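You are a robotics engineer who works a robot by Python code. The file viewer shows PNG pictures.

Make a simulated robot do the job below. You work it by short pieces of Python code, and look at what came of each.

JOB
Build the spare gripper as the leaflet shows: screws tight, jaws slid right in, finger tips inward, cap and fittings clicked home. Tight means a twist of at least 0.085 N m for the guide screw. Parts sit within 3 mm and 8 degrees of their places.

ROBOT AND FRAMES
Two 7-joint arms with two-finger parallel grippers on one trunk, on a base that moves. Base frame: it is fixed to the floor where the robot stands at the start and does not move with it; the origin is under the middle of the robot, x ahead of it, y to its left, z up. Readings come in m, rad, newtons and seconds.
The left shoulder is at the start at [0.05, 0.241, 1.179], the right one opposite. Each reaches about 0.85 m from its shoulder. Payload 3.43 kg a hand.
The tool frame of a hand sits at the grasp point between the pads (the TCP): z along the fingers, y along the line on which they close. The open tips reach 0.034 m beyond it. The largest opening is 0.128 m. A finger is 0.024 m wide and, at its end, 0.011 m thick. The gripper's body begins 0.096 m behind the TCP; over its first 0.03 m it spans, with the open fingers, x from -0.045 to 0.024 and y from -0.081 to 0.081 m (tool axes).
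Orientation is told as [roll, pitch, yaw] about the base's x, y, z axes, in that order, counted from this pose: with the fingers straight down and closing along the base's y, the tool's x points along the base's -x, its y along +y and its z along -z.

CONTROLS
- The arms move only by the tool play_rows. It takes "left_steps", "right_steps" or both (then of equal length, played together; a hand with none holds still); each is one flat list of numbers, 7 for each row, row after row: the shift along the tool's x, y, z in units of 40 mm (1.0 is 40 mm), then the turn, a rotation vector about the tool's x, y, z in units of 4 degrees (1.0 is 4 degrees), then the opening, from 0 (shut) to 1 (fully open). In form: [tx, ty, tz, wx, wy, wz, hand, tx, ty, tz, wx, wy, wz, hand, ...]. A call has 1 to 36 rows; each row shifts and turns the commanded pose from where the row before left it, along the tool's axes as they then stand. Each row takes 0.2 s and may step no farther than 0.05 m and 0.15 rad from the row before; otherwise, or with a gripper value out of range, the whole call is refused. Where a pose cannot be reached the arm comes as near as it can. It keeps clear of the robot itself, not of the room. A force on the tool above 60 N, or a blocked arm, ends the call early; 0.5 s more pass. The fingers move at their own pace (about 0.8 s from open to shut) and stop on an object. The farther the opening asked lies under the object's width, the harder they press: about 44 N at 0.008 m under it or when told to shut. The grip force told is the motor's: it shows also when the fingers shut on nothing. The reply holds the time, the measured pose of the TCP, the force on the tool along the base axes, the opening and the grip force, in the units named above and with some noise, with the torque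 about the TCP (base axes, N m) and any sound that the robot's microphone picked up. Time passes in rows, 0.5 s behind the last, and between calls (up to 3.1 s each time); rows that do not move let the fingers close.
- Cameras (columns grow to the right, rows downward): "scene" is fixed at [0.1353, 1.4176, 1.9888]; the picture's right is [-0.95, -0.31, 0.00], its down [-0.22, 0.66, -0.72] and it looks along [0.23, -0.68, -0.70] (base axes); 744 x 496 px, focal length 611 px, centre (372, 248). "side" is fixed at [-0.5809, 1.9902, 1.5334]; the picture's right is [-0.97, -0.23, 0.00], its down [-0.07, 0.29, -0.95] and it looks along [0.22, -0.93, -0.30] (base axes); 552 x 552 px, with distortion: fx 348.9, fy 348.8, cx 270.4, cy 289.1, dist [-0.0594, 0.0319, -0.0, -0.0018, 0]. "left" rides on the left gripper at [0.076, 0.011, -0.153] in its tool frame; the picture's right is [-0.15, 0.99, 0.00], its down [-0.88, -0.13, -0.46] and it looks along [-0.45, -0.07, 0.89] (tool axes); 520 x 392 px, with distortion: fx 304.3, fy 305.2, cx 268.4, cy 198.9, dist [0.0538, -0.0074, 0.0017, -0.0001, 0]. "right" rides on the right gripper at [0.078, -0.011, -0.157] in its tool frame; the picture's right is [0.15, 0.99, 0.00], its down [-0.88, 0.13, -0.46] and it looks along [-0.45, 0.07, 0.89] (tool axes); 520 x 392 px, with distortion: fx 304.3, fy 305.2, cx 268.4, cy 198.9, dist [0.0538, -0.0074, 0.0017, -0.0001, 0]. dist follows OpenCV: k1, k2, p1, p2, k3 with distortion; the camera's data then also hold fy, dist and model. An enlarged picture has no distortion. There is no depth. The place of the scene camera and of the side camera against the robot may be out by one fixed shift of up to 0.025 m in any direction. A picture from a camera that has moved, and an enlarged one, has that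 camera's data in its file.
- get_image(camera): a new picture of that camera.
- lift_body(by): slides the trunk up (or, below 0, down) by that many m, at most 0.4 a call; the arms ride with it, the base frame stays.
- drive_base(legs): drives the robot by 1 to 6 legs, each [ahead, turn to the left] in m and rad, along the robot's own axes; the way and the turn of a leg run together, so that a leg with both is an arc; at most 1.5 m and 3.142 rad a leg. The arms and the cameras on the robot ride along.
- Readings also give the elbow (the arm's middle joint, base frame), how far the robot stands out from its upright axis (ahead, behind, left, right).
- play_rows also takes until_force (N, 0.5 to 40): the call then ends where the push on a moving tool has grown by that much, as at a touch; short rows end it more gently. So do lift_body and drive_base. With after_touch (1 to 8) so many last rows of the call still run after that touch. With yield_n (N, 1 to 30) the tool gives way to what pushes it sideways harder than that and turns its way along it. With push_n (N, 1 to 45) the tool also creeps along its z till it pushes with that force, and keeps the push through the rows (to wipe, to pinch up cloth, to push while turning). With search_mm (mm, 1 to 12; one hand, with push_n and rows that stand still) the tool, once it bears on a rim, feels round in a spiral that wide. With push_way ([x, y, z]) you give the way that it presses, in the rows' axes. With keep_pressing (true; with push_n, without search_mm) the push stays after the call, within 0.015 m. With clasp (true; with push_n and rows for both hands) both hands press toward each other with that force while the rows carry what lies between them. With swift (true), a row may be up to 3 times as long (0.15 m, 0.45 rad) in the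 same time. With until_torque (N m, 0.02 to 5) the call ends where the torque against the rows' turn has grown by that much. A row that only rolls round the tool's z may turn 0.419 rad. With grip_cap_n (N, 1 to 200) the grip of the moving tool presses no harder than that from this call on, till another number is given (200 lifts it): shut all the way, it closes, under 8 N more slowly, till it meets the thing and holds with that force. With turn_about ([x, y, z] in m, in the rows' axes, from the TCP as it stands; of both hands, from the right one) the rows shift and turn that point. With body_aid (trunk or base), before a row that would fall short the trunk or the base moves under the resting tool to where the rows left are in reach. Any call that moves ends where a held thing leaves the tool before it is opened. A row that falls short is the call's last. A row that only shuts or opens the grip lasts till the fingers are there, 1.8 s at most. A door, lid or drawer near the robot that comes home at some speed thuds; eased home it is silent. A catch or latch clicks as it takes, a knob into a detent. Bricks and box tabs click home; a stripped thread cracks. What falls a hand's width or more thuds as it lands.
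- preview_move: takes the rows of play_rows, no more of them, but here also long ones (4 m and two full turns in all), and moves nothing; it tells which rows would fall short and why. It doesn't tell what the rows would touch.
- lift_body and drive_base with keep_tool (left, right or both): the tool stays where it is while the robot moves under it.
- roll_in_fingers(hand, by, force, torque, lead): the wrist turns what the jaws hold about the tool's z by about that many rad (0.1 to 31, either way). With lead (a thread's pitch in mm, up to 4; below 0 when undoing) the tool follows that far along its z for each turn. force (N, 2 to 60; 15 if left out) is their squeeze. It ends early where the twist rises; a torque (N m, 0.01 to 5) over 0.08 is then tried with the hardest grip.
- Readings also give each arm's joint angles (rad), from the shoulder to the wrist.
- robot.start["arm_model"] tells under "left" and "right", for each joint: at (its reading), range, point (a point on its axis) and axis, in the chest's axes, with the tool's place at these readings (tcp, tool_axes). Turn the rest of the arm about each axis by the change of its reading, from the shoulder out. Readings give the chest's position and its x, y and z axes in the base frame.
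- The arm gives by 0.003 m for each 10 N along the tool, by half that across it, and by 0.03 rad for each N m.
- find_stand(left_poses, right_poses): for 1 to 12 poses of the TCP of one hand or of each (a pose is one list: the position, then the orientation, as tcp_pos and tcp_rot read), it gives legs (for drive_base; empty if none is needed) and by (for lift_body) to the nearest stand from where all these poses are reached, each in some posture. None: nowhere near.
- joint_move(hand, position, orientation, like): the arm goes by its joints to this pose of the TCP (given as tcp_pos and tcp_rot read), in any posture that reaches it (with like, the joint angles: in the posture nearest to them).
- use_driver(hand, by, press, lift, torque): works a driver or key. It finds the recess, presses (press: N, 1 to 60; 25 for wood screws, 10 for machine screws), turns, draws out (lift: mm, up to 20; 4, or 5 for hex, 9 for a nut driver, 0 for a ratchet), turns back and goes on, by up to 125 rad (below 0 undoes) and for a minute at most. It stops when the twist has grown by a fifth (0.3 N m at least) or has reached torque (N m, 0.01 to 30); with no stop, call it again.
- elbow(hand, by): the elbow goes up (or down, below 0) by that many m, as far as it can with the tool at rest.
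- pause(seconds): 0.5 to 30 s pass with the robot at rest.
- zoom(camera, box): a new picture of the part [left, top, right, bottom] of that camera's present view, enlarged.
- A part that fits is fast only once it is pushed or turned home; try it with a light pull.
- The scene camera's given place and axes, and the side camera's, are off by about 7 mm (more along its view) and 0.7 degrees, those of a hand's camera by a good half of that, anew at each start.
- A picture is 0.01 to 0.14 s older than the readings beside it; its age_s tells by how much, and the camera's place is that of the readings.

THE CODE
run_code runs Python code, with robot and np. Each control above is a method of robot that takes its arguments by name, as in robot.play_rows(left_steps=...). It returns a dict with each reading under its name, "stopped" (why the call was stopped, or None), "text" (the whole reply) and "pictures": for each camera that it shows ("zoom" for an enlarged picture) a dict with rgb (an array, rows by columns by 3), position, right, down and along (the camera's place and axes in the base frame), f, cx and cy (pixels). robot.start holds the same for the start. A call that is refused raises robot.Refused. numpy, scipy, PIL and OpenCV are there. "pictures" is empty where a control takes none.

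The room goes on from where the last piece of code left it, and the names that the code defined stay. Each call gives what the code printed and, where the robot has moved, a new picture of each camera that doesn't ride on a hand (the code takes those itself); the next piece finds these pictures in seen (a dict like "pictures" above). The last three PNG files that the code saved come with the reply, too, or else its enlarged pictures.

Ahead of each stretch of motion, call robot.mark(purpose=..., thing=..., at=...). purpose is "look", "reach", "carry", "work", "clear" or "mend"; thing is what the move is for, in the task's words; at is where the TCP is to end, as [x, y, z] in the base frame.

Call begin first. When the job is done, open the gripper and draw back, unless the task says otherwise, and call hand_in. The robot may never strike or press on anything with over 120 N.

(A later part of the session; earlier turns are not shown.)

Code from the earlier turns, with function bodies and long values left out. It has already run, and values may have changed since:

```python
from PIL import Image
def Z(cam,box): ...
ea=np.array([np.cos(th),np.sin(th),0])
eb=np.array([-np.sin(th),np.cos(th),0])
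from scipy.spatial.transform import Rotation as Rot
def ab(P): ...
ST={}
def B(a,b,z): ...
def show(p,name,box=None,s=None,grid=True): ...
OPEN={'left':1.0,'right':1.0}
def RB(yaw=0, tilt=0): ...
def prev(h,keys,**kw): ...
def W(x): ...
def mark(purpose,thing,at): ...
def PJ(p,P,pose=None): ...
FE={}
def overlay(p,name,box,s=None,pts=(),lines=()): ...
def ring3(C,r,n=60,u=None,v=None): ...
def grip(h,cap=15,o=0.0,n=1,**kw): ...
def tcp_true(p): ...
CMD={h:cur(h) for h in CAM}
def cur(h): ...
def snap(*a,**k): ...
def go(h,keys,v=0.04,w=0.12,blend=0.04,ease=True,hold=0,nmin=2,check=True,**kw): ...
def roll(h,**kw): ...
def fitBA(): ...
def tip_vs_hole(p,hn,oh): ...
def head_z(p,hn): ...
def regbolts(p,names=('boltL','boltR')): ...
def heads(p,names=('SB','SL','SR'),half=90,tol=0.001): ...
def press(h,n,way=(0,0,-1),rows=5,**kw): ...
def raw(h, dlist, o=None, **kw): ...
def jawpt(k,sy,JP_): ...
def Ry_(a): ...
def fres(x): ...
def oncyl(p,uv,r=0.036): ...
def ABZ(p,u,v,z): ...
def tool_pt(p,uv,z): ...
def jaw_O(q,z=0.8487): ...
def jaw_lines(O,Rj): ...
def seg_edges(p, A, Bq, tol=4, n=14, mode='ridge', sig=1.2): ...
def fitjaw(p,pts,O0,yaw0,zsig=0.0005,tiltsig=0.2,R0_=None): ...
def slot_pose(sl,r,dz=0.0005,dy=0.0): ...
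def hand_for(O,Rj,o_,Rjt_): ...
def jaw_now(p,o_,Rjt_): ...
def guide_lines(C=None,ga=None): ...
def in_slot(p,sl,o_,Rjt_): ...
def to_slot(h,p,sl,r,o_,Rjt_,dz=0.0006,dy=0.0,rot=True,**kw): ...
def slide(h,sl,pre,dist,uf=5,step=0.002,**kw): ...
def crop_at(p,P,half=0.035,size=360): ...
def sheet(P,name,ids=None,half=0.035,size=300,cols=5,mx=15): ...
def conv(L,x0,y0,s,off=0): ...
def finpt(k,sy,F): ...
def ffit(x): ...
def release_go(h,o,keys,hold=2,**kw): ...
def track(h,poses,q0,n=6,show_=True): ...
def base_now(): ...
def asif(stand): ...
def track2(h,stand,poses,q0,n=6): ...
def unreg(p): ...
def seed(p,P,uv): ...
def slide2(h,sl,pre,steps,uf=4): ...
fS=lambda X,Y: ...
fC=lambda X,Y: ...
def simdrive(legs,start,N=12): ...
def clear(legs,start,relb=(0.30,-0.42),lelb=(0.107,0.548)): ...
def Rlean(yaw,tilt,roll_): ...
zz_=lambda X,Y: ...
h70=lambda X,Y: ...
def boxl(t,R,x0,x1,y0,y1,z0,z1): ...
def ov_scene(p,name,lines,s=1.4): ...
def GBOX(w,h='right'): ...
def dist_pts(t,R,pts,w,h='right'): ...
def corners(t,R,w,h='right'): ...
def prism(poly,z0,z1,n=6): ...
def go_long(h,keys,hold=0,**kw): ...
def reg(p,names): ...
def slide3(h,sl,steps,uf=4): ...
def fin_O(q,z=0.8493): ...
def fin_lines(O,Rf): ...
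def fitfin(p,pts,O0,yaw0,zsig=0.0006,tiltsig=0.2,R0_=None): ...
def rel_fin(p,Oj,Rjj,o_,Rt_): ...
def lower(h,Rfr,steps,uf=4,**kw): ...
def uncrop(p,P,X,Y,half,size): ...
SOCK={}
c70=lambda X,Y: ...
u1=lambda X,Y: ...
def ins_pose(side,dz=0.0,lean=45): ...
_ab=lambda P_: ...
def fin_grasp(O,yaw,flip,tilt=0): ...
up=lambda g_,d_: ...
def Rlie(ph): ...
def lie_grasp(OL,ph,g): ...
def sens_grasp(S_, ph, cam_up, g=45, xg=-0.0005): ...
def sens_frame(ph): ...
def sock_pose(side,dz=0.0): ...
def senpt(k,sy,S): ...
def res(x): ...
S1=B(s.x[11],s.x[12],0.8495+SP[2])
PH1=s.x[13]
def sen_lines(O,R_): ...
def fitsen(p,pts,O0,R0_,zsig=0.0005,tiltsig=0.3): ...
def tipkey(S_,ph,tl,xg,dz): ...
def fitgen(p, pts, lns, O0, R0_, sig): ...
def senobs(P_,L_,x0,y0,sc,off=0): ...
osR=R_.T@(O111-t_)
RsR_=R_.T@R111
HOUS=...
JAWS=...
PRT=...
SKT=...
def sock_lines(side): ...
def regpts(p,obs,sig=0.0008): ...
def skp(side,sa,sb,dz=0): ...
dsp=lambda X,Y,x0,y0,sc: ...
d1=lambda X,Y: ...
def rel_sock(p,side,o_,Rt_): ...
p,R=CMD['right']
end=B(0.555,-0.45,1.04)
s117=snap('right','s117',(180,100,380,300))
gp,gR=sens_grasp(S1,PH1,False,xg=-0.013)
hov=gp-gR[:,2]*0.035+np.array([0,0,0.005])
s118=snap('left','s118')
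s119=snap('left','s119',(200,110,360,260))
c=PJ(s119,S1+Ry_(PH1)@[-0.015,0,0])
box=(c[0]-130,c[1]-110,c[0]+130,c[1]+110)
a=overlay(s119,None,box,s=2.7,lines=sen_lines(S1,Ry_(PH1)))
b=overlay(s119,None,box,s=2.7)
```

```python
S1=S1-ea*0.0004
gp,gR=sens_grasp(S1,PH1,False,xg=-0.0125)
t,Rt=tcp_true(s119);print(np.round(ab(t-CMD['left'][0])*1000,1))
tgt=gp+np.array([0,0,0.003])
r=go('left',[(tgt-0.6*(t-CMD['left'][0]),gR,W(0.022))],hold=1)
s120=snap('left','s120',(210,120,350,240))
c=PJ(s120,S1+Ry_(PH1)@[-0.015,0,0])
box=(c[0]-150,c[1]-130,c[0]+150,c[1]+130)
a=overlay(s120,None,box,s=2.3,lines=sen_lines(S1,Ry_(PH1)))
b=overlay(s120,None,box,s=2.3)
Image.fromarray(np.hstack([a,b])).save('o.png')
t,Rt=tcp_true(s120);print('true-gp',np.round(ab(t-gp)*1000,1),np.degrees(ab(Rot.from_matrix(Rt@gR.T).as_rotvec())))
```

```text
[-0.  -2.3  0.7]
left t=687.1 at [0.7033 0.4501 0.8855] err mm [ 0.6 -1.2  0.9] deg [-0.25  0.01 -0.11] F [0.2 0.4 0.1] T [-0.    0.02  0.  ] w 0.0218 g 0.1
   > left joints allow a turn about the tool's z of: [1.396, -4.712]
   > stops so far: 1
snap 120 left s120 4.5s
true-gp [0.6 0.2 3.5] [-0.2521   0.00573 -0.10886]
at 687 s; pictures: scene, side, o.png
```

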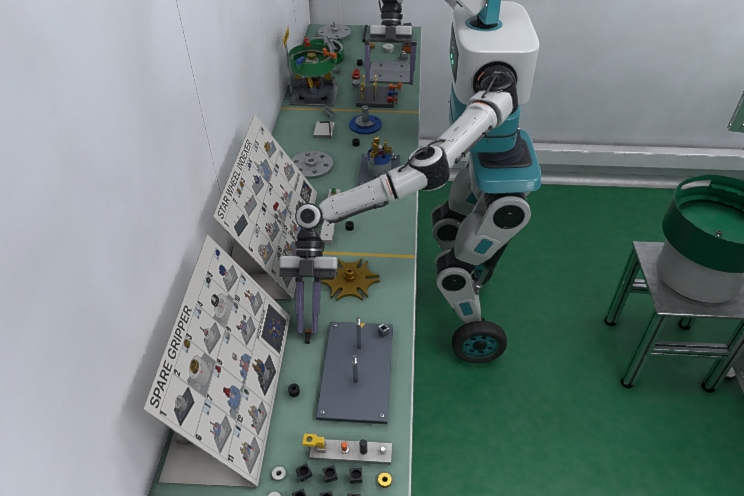

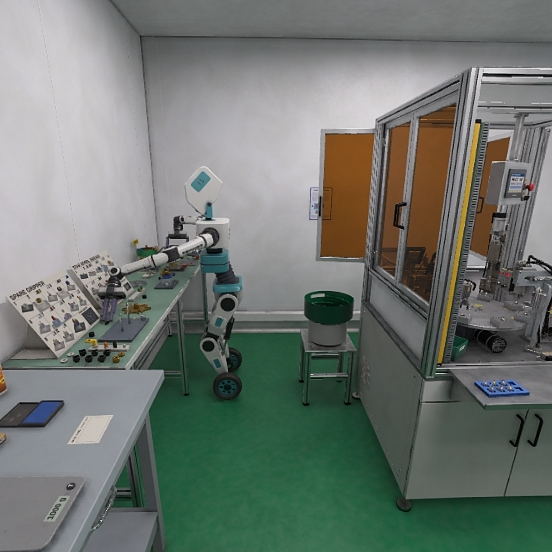

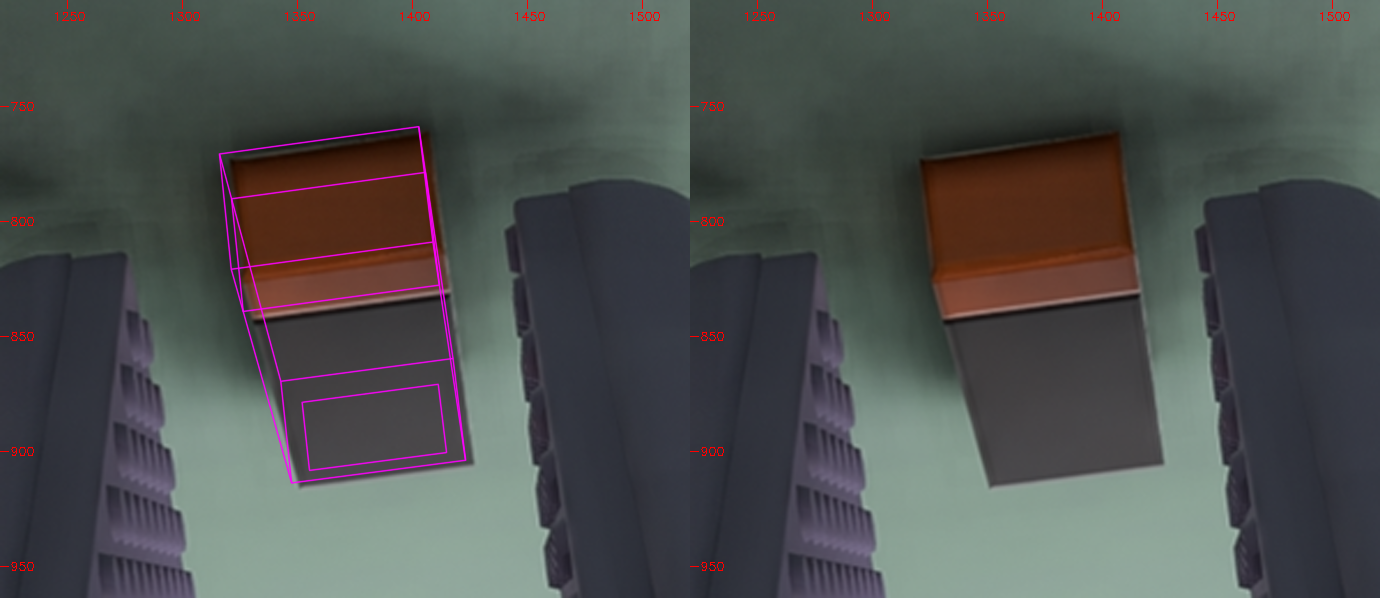

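```python
r=lower('left',Ry_(0),[(-0.5,0,-1.2),(-0.4,0,-1),0.7,0.6,0.5,0.5,0.5],uf=2.5)
r=grip('left',45,0.0,n=2)
s121=snap('left','s121',(210,120,350,240))
t,Rt=tcp_true(s121);print('tip',ab(t+Rt[:,2]*0.034))
c=PJ(s121,S1+Ry_(PH1)@[-0.015,0,0])
box=(1260,730,1480,960)
a=overlay(s121,None,box,s=3.2,lines=sen_lines(S1,Ry_(PH1)))
b=overlay(s121,None,box,s=3.2)
Image.fromarray(np.hstack([a,b])).save('o.png')
```

```text
left t=688.9 at [0.7031 0.4511 0.8831] F [-0.5  0.5  0.6] T [ 0.02 -0.   -0.01] w 0.0218 g 0.0
   > left joints allow a turn about the tool's z of: [1.396, -4.712]
   > stops so far: 1
   > stopped in row 7 (left hand): the force on the tool changed by as much as was asked; the commanded pose now lies on the row's line, as far along as the tool got
   STOPPED stopped in row 7 (left hand): the force on the tool changed by as much as was asked; the commanded pose now lies on the row's line, as far along as the tool got
moved mm [-0.2  1.  -2.5] mean force None
frame: moved [-0.2  1.  -2.5] F [-0.5  0.5  0.6] T [ 0.02 -0.   -0.01]
left t=689.9 at [0.7031 0.451  0.8831] F [ 0.8 -0.7 -0.5] T [0.04 0.03 0.03] w 0.0111 g 44.4
   > left joints allow a turn about the tool's z of: [1.396, -4.712]
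   > stops so far: 1
snap 121 left s121 3.2s
tip [0.7024 0.475  0.859 ]
at 690 s; pictures: scene, side, o.png
```

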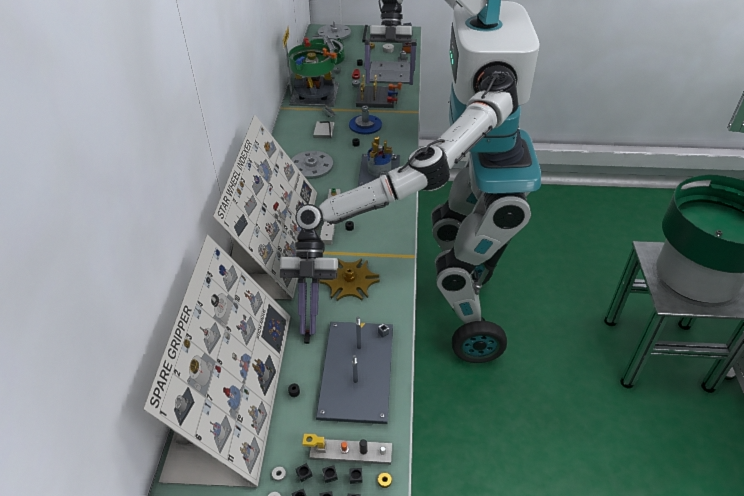

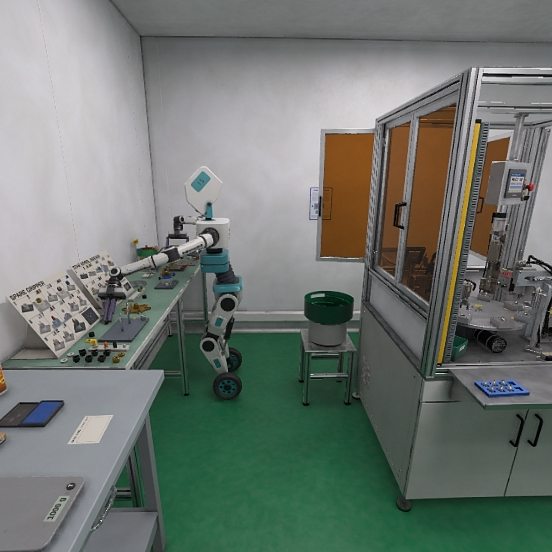

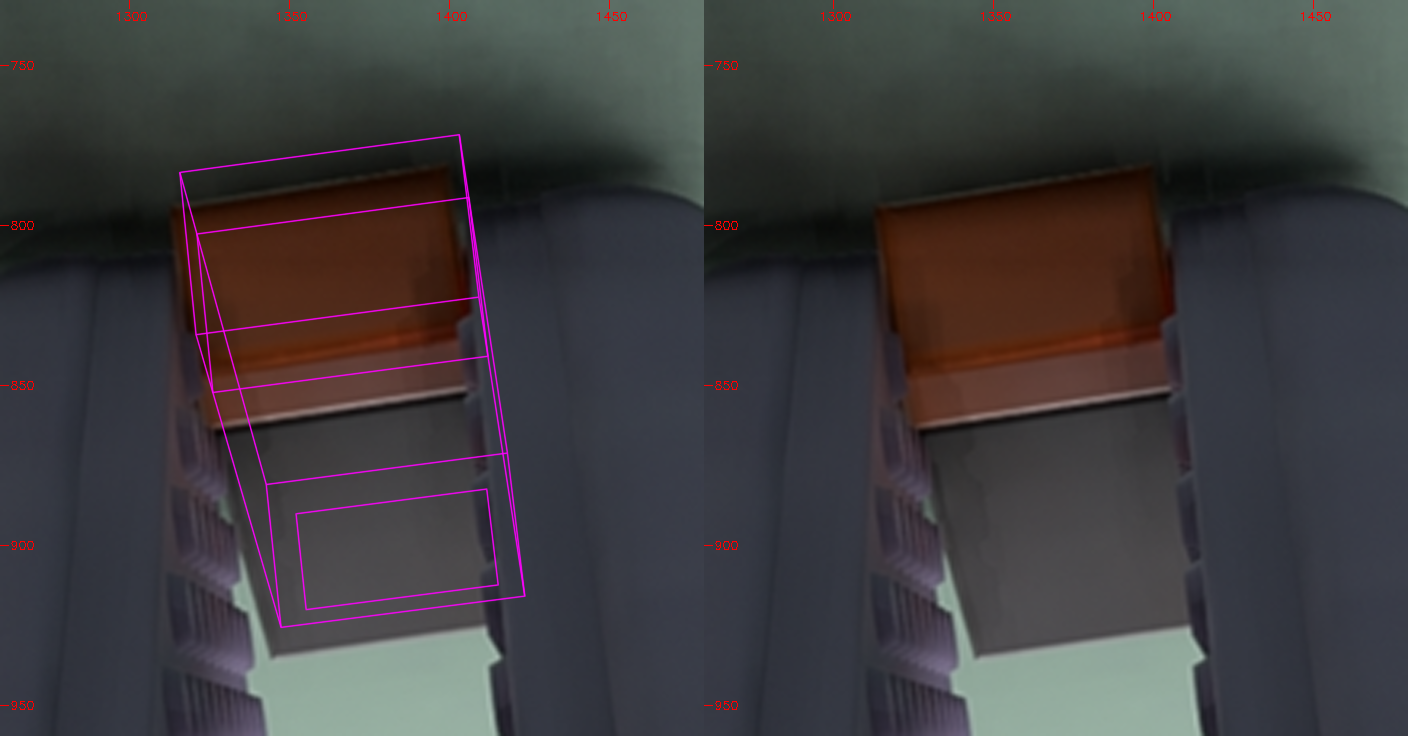

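```python
P_=[('eb',1,876,207),('eb',-1,1151,165),('s',1,975,658),('m',1,915,431)]
L_=[('e',1,1000,362),('m',1,1100,402),('s',1,1150,631)]
pts,lns=senobs(P_,L_,1260,730,3.2,704)
O1,R1=fitgen(s121,pts,lns,S1,Ry_(PH1),[0.0007,0.0007,0.0015,0.005,0.005,0.01])
t,Rt=tcp_true(s121)
osL=Rt.T@(O1-t);RsL_=Rt.T@R1
print('tip in sensor frame',np.round(RsL_.T@(np.array([0,0,0.034])-osL)*1000,1),osL*1000)
pL,RL=hand_for(*sock_pose('L',0.0),osL,RsL_)
print(ab(pL),np.round(Ry_(0).T@RL,3))
print('seated clearances',dist_pts(pL,RL,HOUS,0.012,'left'),dist_pts(pL,RL,JAWS,0.012,'left'),dist_pts(pL,RL,SKT['L'],0.012,'left'),dist_pts(pL,RL,PRT['L'],0.018,'left'))
pH,RH=hand_for(*sock_pose('L',0.026),osL,RsL_);pH=pH+eb*0.004
p,R=CMD['left']
keys=[(p+np.array([0,0,0.04]),R,None),(B(0.62,0.25,1.0),RB(92,0),None),(pH+eb*0.04+np.array([0,0,0.02]),RH,None),(pH,RH,None)]
track('left',[k[:2] for k in keys]+[(pL,RL)],ST['left_joint angles'])
prev('left',keys,v=0.035,w=0.11)
```

```text
shift mm [0.45 0.19 1.54] rot [ 0.5  -0.29 -0.18] res [-0.1  0.6  1.4  1.4  0.6 -0.4 -1.6 -0.9  1.5 -0.  -0.7]
tip in sensor frame [-13.3   0.    4.3] [12.4153  -0.00898 27.56786]
[ 0.5597 -0.0973  0.9077] [[-0.005 -1.    -0.005]
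 [-0.708  0.007 -0.706]
 [ 0.706  0.001 -0.708]]
seated clearances (np.float64(2.0), 'f2') (np.float64(13.9), 'f2') (np.float64(1.1), 'f2') (np.float64(3.5), 'f1')
[ 1.39  1.01 -1.61  0.82 -2.32  1.28 -1.58] e 0.0000 elbow [0.4281 0.1937 1.1493] wrist [0.7085 0.2845 1.0901]
[ 1.55  1.38 -1.38  1.46 -1.59  1.74 -1.51] e 0.0000 elbow [0.324  0.2376 1.1849] wrist [0.62  0.25  1.236]
[ 1.3   1.47 -1.5   2.04 -0.92  1.1  -1.31] e 0.0000 elbow [0.294  0.242  1.1708] wrist [0.561  0.1132 1.1208]
[ 1.27  1.39 -1.53  2.09 -1.    0.98 -1.22] e 0.0000 elbow [0.3171 0.2382 1.1615] wrist [0.561  0.0733 1.1008]
[ 1.23  1.36 -1.56  2.07 -1.03  0.92 -1.25] e 0.0000 elbow [0.3241 0.2363 1.1546] wrist [0.561  0.0693 1.0748]
26 rows: every row is in reach
at 690 s; pictures: scene, side
```

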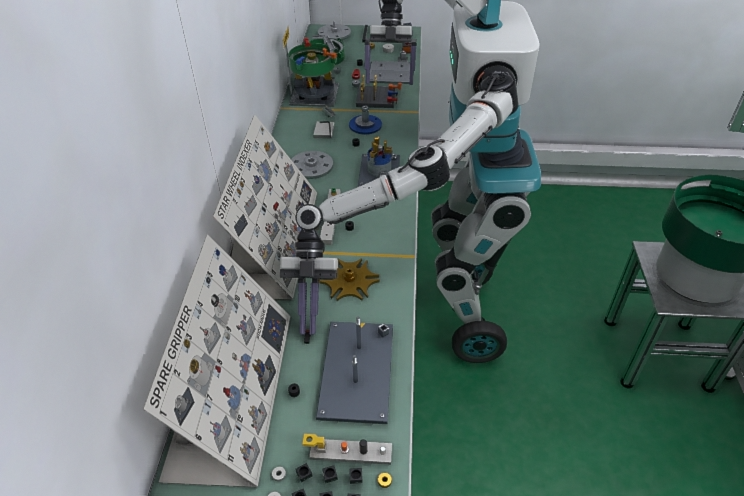

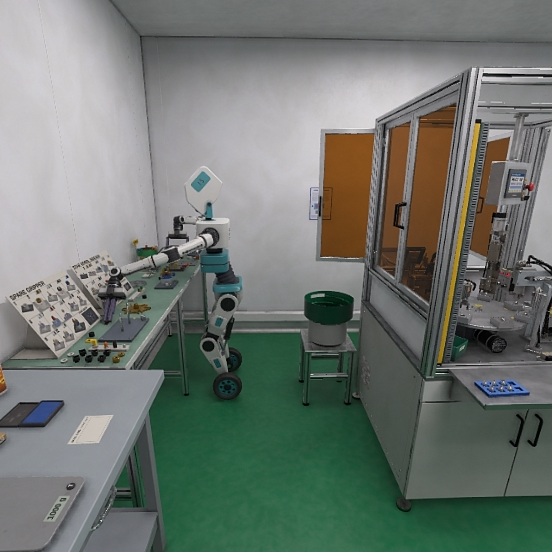

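```python
mark('carry','sensor',pL)
r=go('left',keys,v=0.035,w=0.11,hold=2)
s122=snap('left','s122',(200,90,360,260))
On,Rn=jaw_now(s122,osL,RsL_)
rel_sock(s122,'L',osL,RsL_)
box=(1220,620,1520,980)
a=overlay(s122,None,box,s=2.4,lines=sen_lines(On,Rn)+sock_lines('L'))
b=overlay(s122,None,box,s=2.4)
Image.fromarray(np.hstack([a,b])).save('o.png')
```

```text
left t=695.6 at [ 0.5614 -0.0954  0.9333] err mm [ 1.7 -2.  -0.4] deg [-0.02 -0.07  0.16] F [ 0.4  0.1 -0.9] T [ 0.02  0.03 -0.01] w 0.0111 g 44.2
   > left joints allow a turn about the tool's z of: [1.745, -4.189]
   > stops so far: 1
snap 122 left s122 5.7s
sensor foot rel. socket top mm [1.8  1.96 7.24] rot [-0.02 -0.07  0.16]
at 696 s; pictures: scene, side, o.png
```

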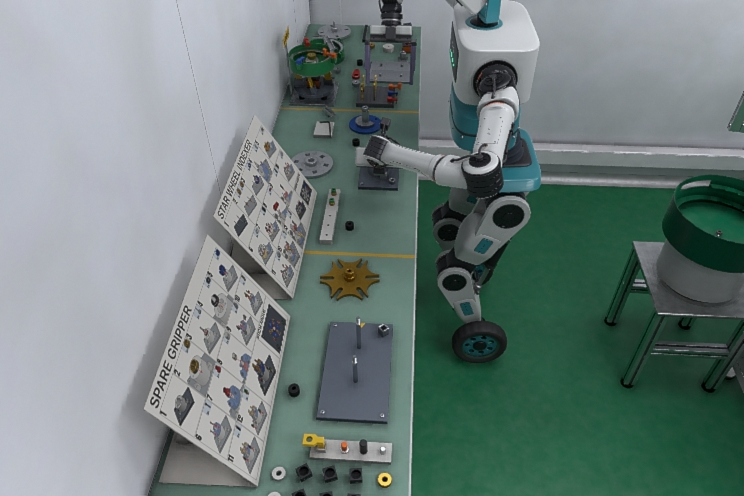

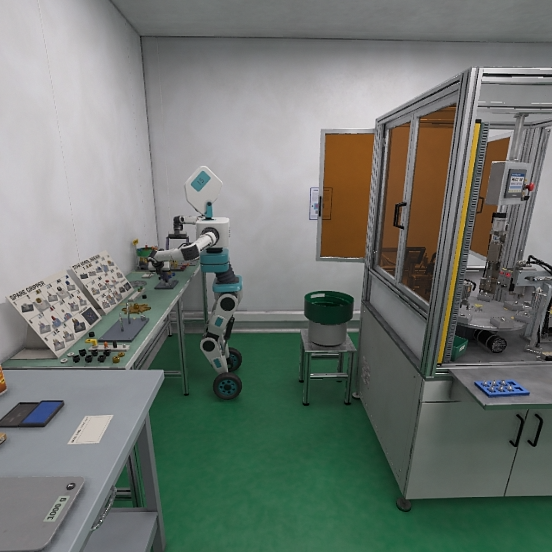

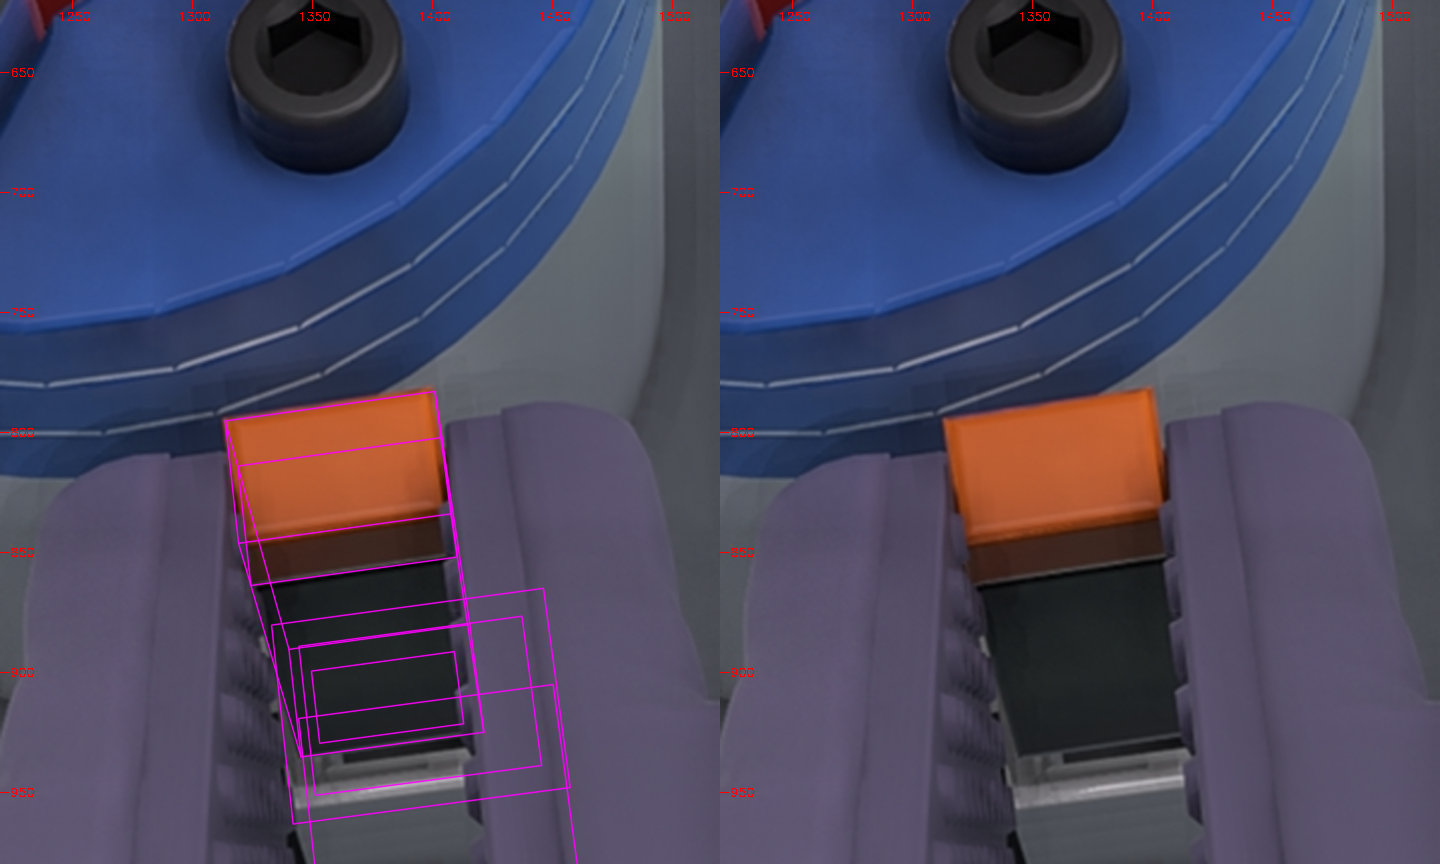

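```python
print(SOCK)
box=(1310,880,1440,1060)
a=overlay(s122,None,box,s=5,lines=sen_lines(On,Rn)+sock_lines('L'))
b=overlay(s122,None,box,s=5)
Image.fromarray(np.hstack([a,b])).save('o.png')
overlay(s122,'o2.png',(1000,450,1800,1300),s=1.2,lines=[ring3(B(0.5317,-0.1054,0.871),0.0094)] if False else [])
```

```text
{'R': array([ 0.55932, -0.2108 ,  0.87898,  0.00935,  0.00723, -0.47439]), 'L': array([ 0.55951, -0.12558,  0.8794 ,  0.00929,  0.00721,  0.22944])}
at 696 s; pictures: o.png, o2.png
```

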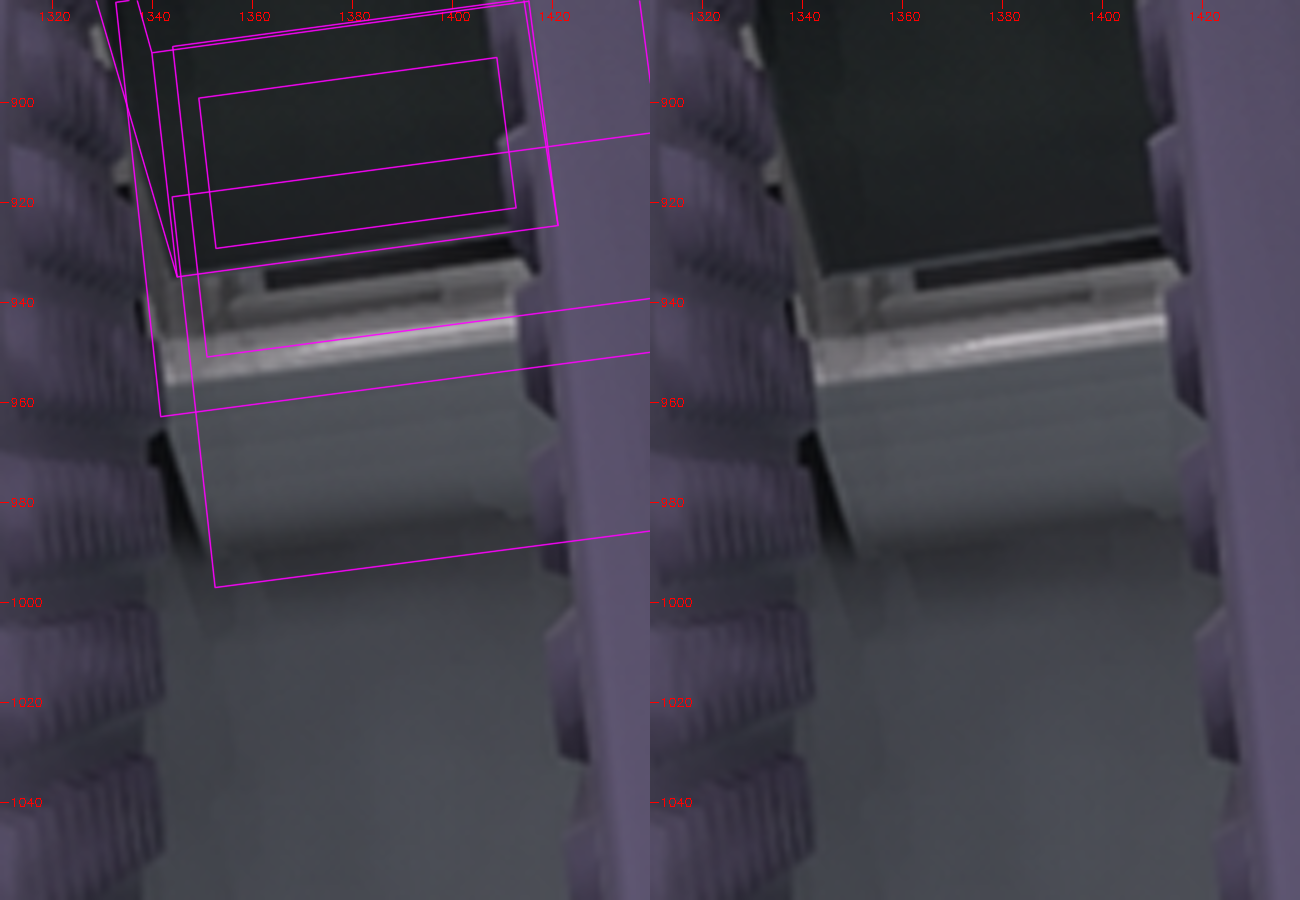

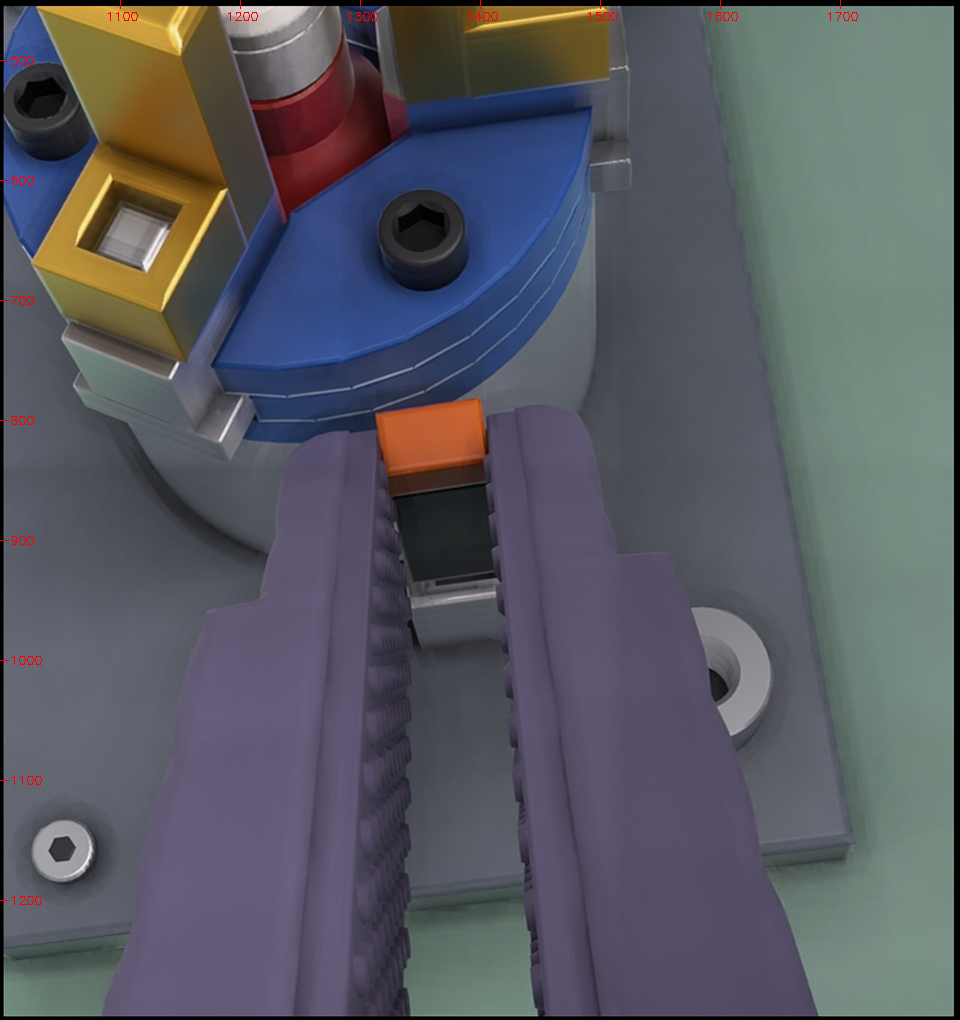

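```python
regpts(s122,[(skp('L',1,1),1342.6,956.6)],sig=0.0015)
q=rel_sock(s122,'L',osL,RsL_)
On,Rn=jaw_now(s122,osL,RsL_)
ls=sen_lines(On,Rn)+sock_lines('L')+[ring3(B(0.5317,-0.1054,0.871),0.0094)]+[ring3(FE[n][:3],FE[n][3]) for n in ('SB','SL','SR')]
overlay(s122,'o2.png',(1280,580,1680,1100),s=2.2,lines=ls)
```

```text
cam shift (bench) mm [ 0.28  0.91 -0.31] res [-0.   0.1]
sensor foot rel. socket top mm [2.08 2.87 6.93] rot [-0.02 -0.07  0.16]
at 696 s; pictures: o2.png
```

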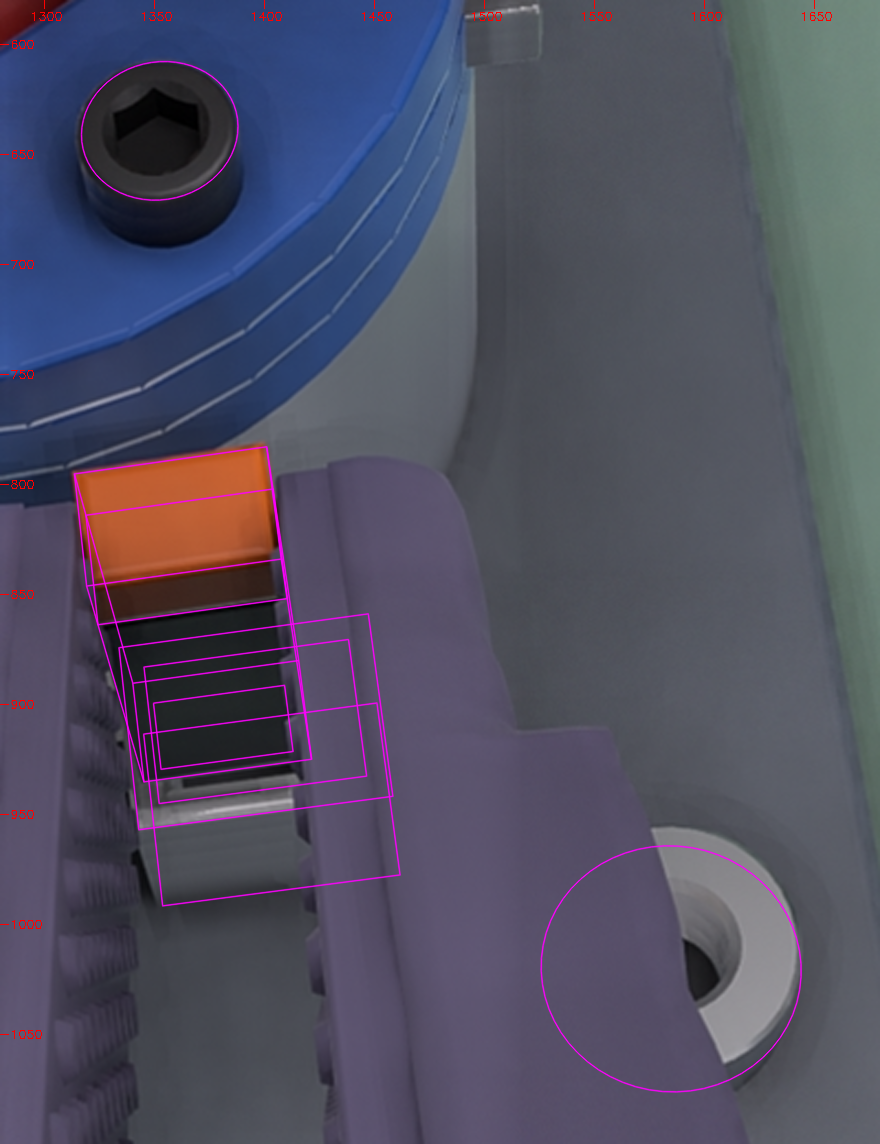

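```python
p,R=CMD['left']
r=go('left',[(p+Ry_(0)@np.array([-0.0016,-0.0030,-0.005]),R,None)],hold=1)
s123=snap('left','s123',(210,100,350,240))
rel_sock(s123,'L',osL,RsL_)
On,Rn=jaw_now(s123,osL,RsL_)
ls=sen_lines(On,Rn)+sock_lines('L')+[ring3(FE[n][:3],FE[n][3]) for n in ('SB','SL','SR')]
box=(1300,880,1430,1030)
a=overlay(s123,None,box,s=5,lines=ls)
b=overlay(s123,None,box,s=5)
Image.fromarray(np.hstack([a,b])).save('o.png')
overlay(s123,'o2.png',(1260,580,1680,1100),s=2,lines=ls)
```

```text
left t=696.3 at [ 0.5581 -0.0972  0.9269] err mm [-0.2 -0.6 -1.7] deg [ 0.07 -0.06  0.1 ] F [-0.8 -0.6  0. ] T [ 0.01 -0.03  0.01] w 0.0110 g 44.2
   > left joints allow a turn about the tool's z of: [1.745, -4.189]
   > stops so far: 1
snap 123 left s123 3.9s
sensor foot rel. socket top mm [-1.45  0.15  0.76] rot [ 0.07 -0.08  0.14]
at 696 s; pictures: scene, side, o.png, o2.png
```

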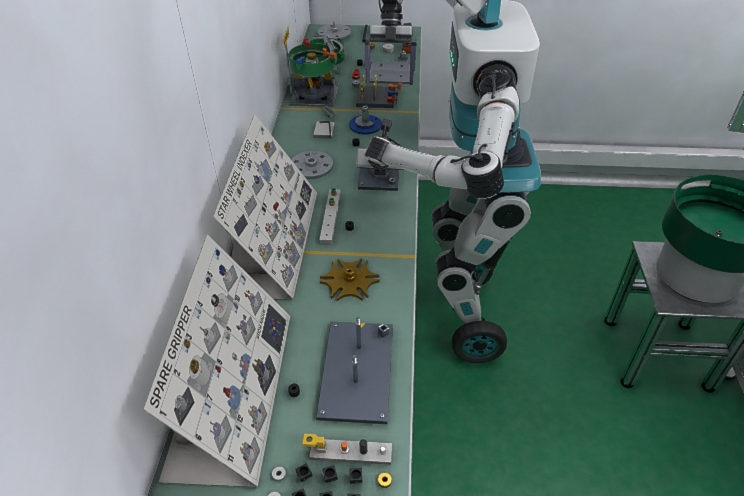

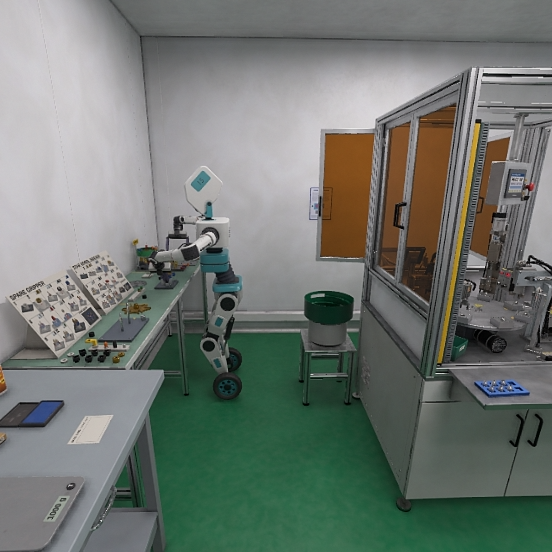

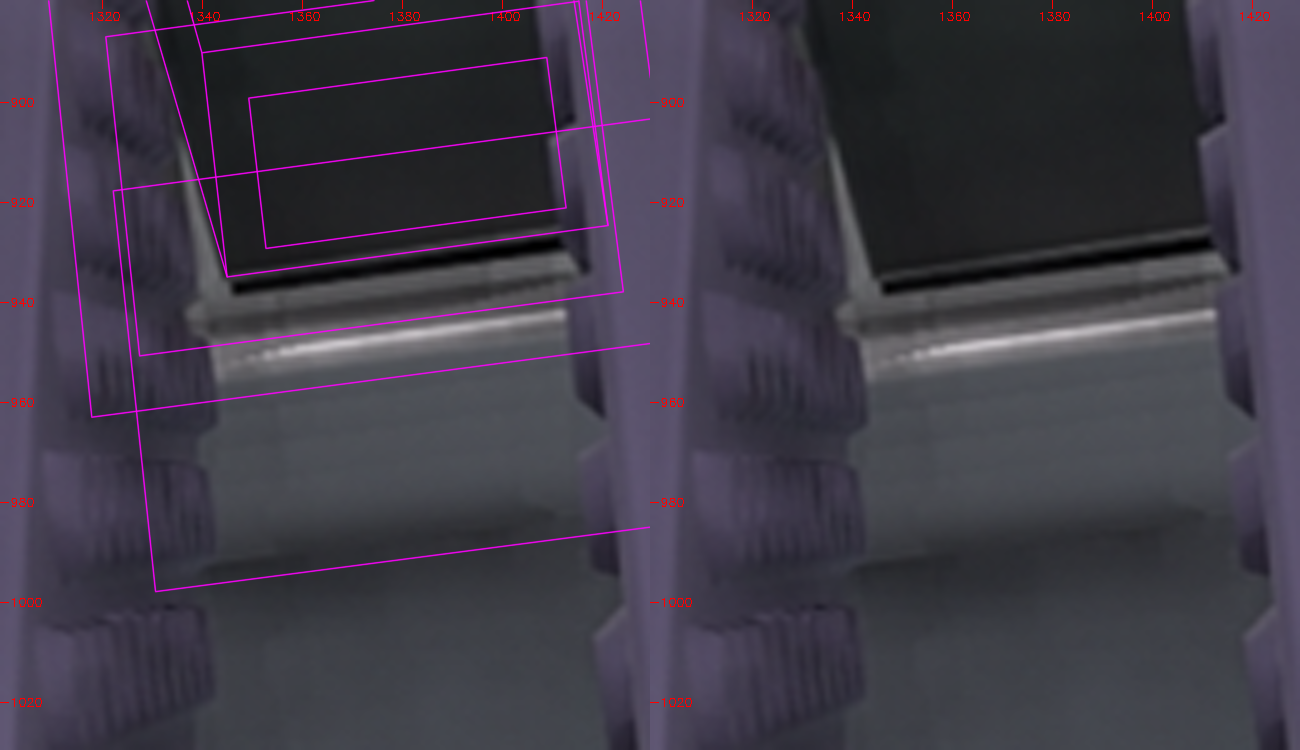

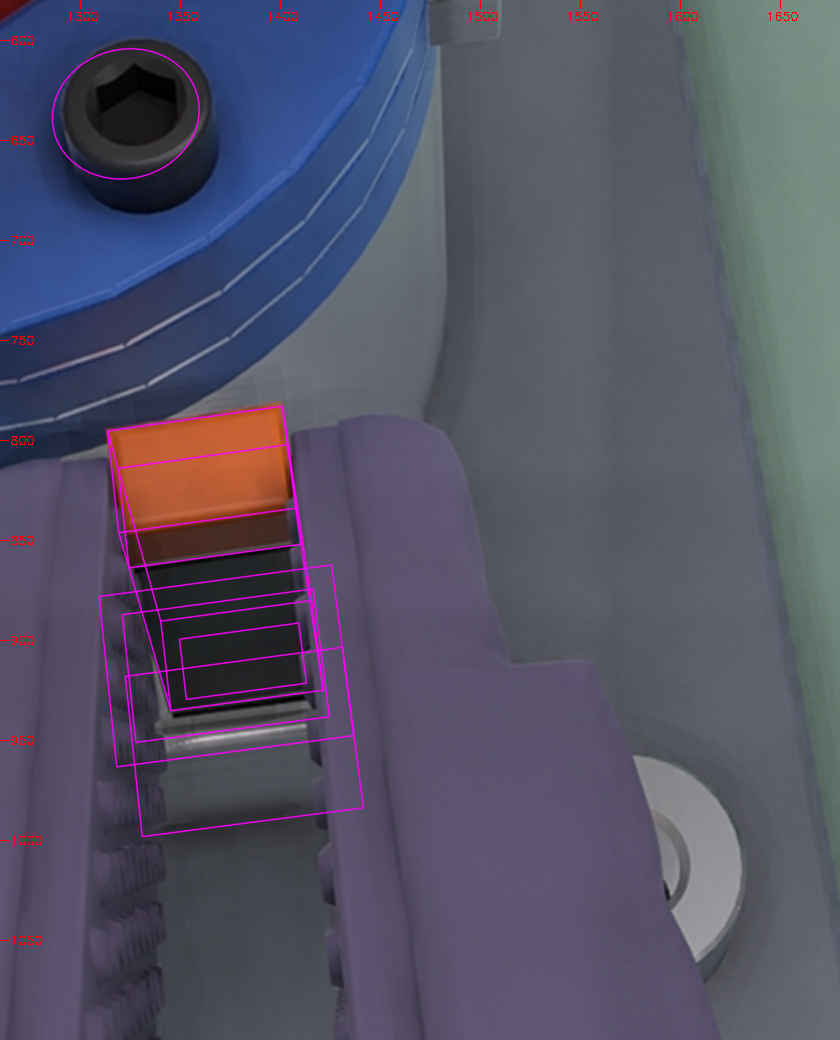

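```python
regpts(s123,[(skp('L',1,1),1325.6,957.3)],sig=0.0015)
q=rel_sock(s123,'L',osL,RsL_)
r=lower('left',Ry_(0),[(-0.7*q[0],-0.8*q[1],-0.5),1,1],uf=3.5)
mark('work','sensor',pL)
r=press('left',5,rows=8,yield_n=1.5)
print(ab(r['left_wrist_force']),ab(r['left_ft_torque']))
s124=snap('left','s124',(210,100,350,240))
rel_sock(s124,'L',osL,RsL_)
On,Rn=jaw_now(s124,osL,RsL_)
ls=sen_lines(On,Rn)+sock_lines('L')+[ring3(FE[n][:3],FE[n][3]) for n in ('SB','SL','SR')]
box=(1220,620,1520,980)
a=overlay(s124,None,box,s=2.4,lines=ls)
b=overlay(s124,None,box,s=2.4)
Image.fromarray(np.hstack([a,b])).save('o.png')
```

```text
cam shift (bench) mm [ 1.29  0.7  -0.15] res [-0.1  0.1]
sensor foot rel. socket top mm [-0.16  0.84  0.61] rot [ 0.07 -0.08  0.14]
left t=697.1 at [ 0.5583 -0.0977  0.9255] F [-0.2 -0.6  0.3] T [-0.03  0.01  0.  ] w 0.0110 g 44.2
   > left joints allow a turn about the tool's z of: [1.745, -4.189]
   > stops so far: 1
moved mm [ 0.2 -0.5 -1.3] mean force None
frame: moved [ 0.2 -0.5 -1.3] F [-0.2 -0.6  0.3] T [-0.03  0.01  0.  ]
left t=699.0 at [ 0.5583 -0.0982  0.9129] F [ 0.9 -0.1  0. ] T [0.   0.01 0.01] w 0.0110 g 44.2
   > left joints allow a turn about the tool's z of: [1.745, -4.189]
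   > stops so far: 1
moved mm [ -0.   -0.4 -12.6] mean force [1.1478 0.0873 0.23  ]
[ 0.8966 -0.127   0.    ] [0.0025 0.0097 0.01  ]
snap 124 left s124 4.2s
sensor foot rel. socket top mm [ -1.27  -0.78 -13.18] rot [ 0.07 -0.09  0.11]
at 699 s; pictures: scene, side, o.png
```

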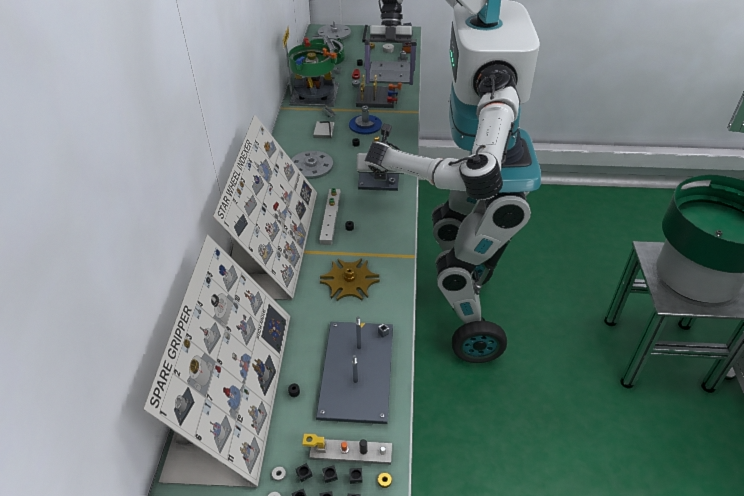

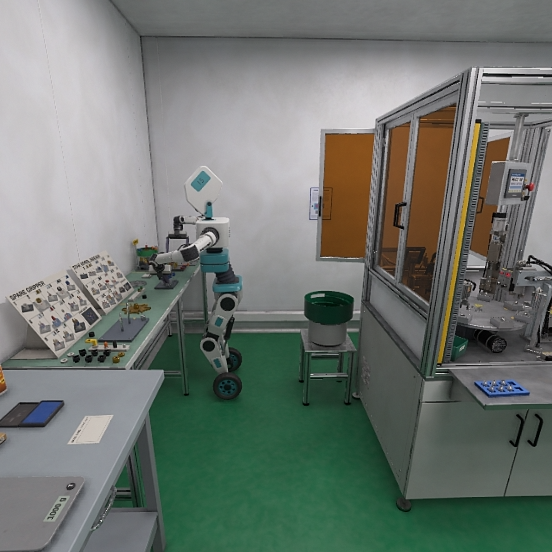

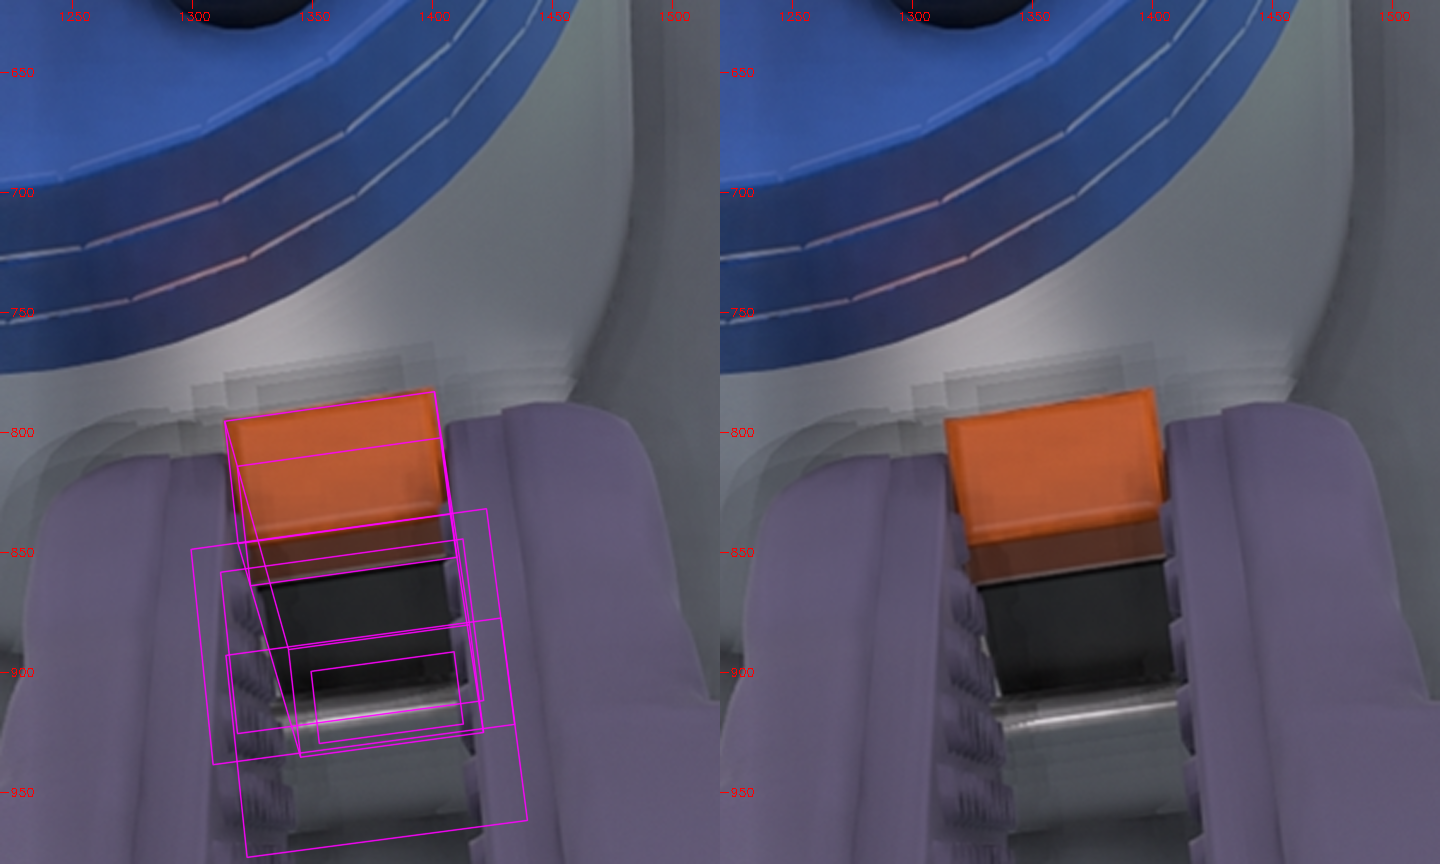

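```python
r=press('left',5,rows=6,yield_n=1.5)
print(ab(r['left_wrist_force']),ab(r['left_ft_torque']))
s125=snap('left','s125',(210,100,350,240))
rel_sock(s125,'L',osL,RsL_)
print({k:np.round(np.r_[ab(FE[k][:3]),FE[k][3:]],4) for k in FE})
```

```text
left t=700.4 at [ 0.5589 -0.0976  0.9092] F [0.1 0.7 5. ] T [-0.14  0.03  0.  ] w 0.0110 g 44.1
   > left joints allow a turn about the tool's z of: [1.745, -4.189]
   > stops so far: 1
moved mm [ 0.6  0.6 -3.7] mean force [-0.1878  0.5954  3.11  ]
[0.0772 0.7029 5.    ] [-0.1381  0.0251  0.    ]
snap 125 left s125 4.1s
sensor foot rel. socket top mm [ -0.72  -0.47 -16.73] rot [-0.29 -0.04  0.01]
{'hout': array([ 0.5735, -0.1683,  0.9053,  0.036 ]), 'hbore': array([ 0.5735, -0.1683,  0.9053,  0.0204]), 'hR': array([ 0.5594, -0.1925,  0.9054,  0.003 ]), 'hL': array([ 0.5595, -0.144 ,  0.9053,  0.003 ]), 'hB': array([ 0.6015, -0.1683,  0.9053,  0.003 ]), 'spr': array([ 0.5648, -0.3081,  0.8687,  0.0194]), 'ring': array([ 0.5001, -0.3896,  0.8561,  0.017 ]), 'g1': array([ 0.8506, -0.4201,  0.8747,  0.0033]), 'g2': array([ 0.8906, -0.4476,  0.8747,  0.0032]), 'g3': array([ 0.8944, -0.3992,  0.8747,  0.0032]), 's1': array([0.6983, 0.0616, 0.8857, 0.0048]), 's2': array([0.6984, 0.1015, 0.8857, 0.0048]), 's3': array([0.6985, 0.1414, 0.8857, 0.0048]), 'GB': array([ 0.6014, -0.1684,  0.9253,  0.0033]), 'GL': array([ 0.5597, -0.1435,  0.9253,  0.0033]), 'GR': array([ 0.5591, -0.192 ,  0.9253,  0.0032]), 'f1': array([ 0.6999, -0.0355,  0.8817,  0.0071]), 'f2': array([0.7   , 0.0105, 0.8817, 0.0071]), 'SB': array([ 0.6015, -0.1683,  0.931 ,  0.0047]), 'SL': array([ 0.5595, -0.1441,  0.931 ,  0.0047]), 'SR': array([ 0.5594, -0.1925,  0.931 ,  0.0048])}
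at 700 s; pictures: scene, side, 1973_zoom.png, 1974_zoom.png, 1975_zoom.png
```

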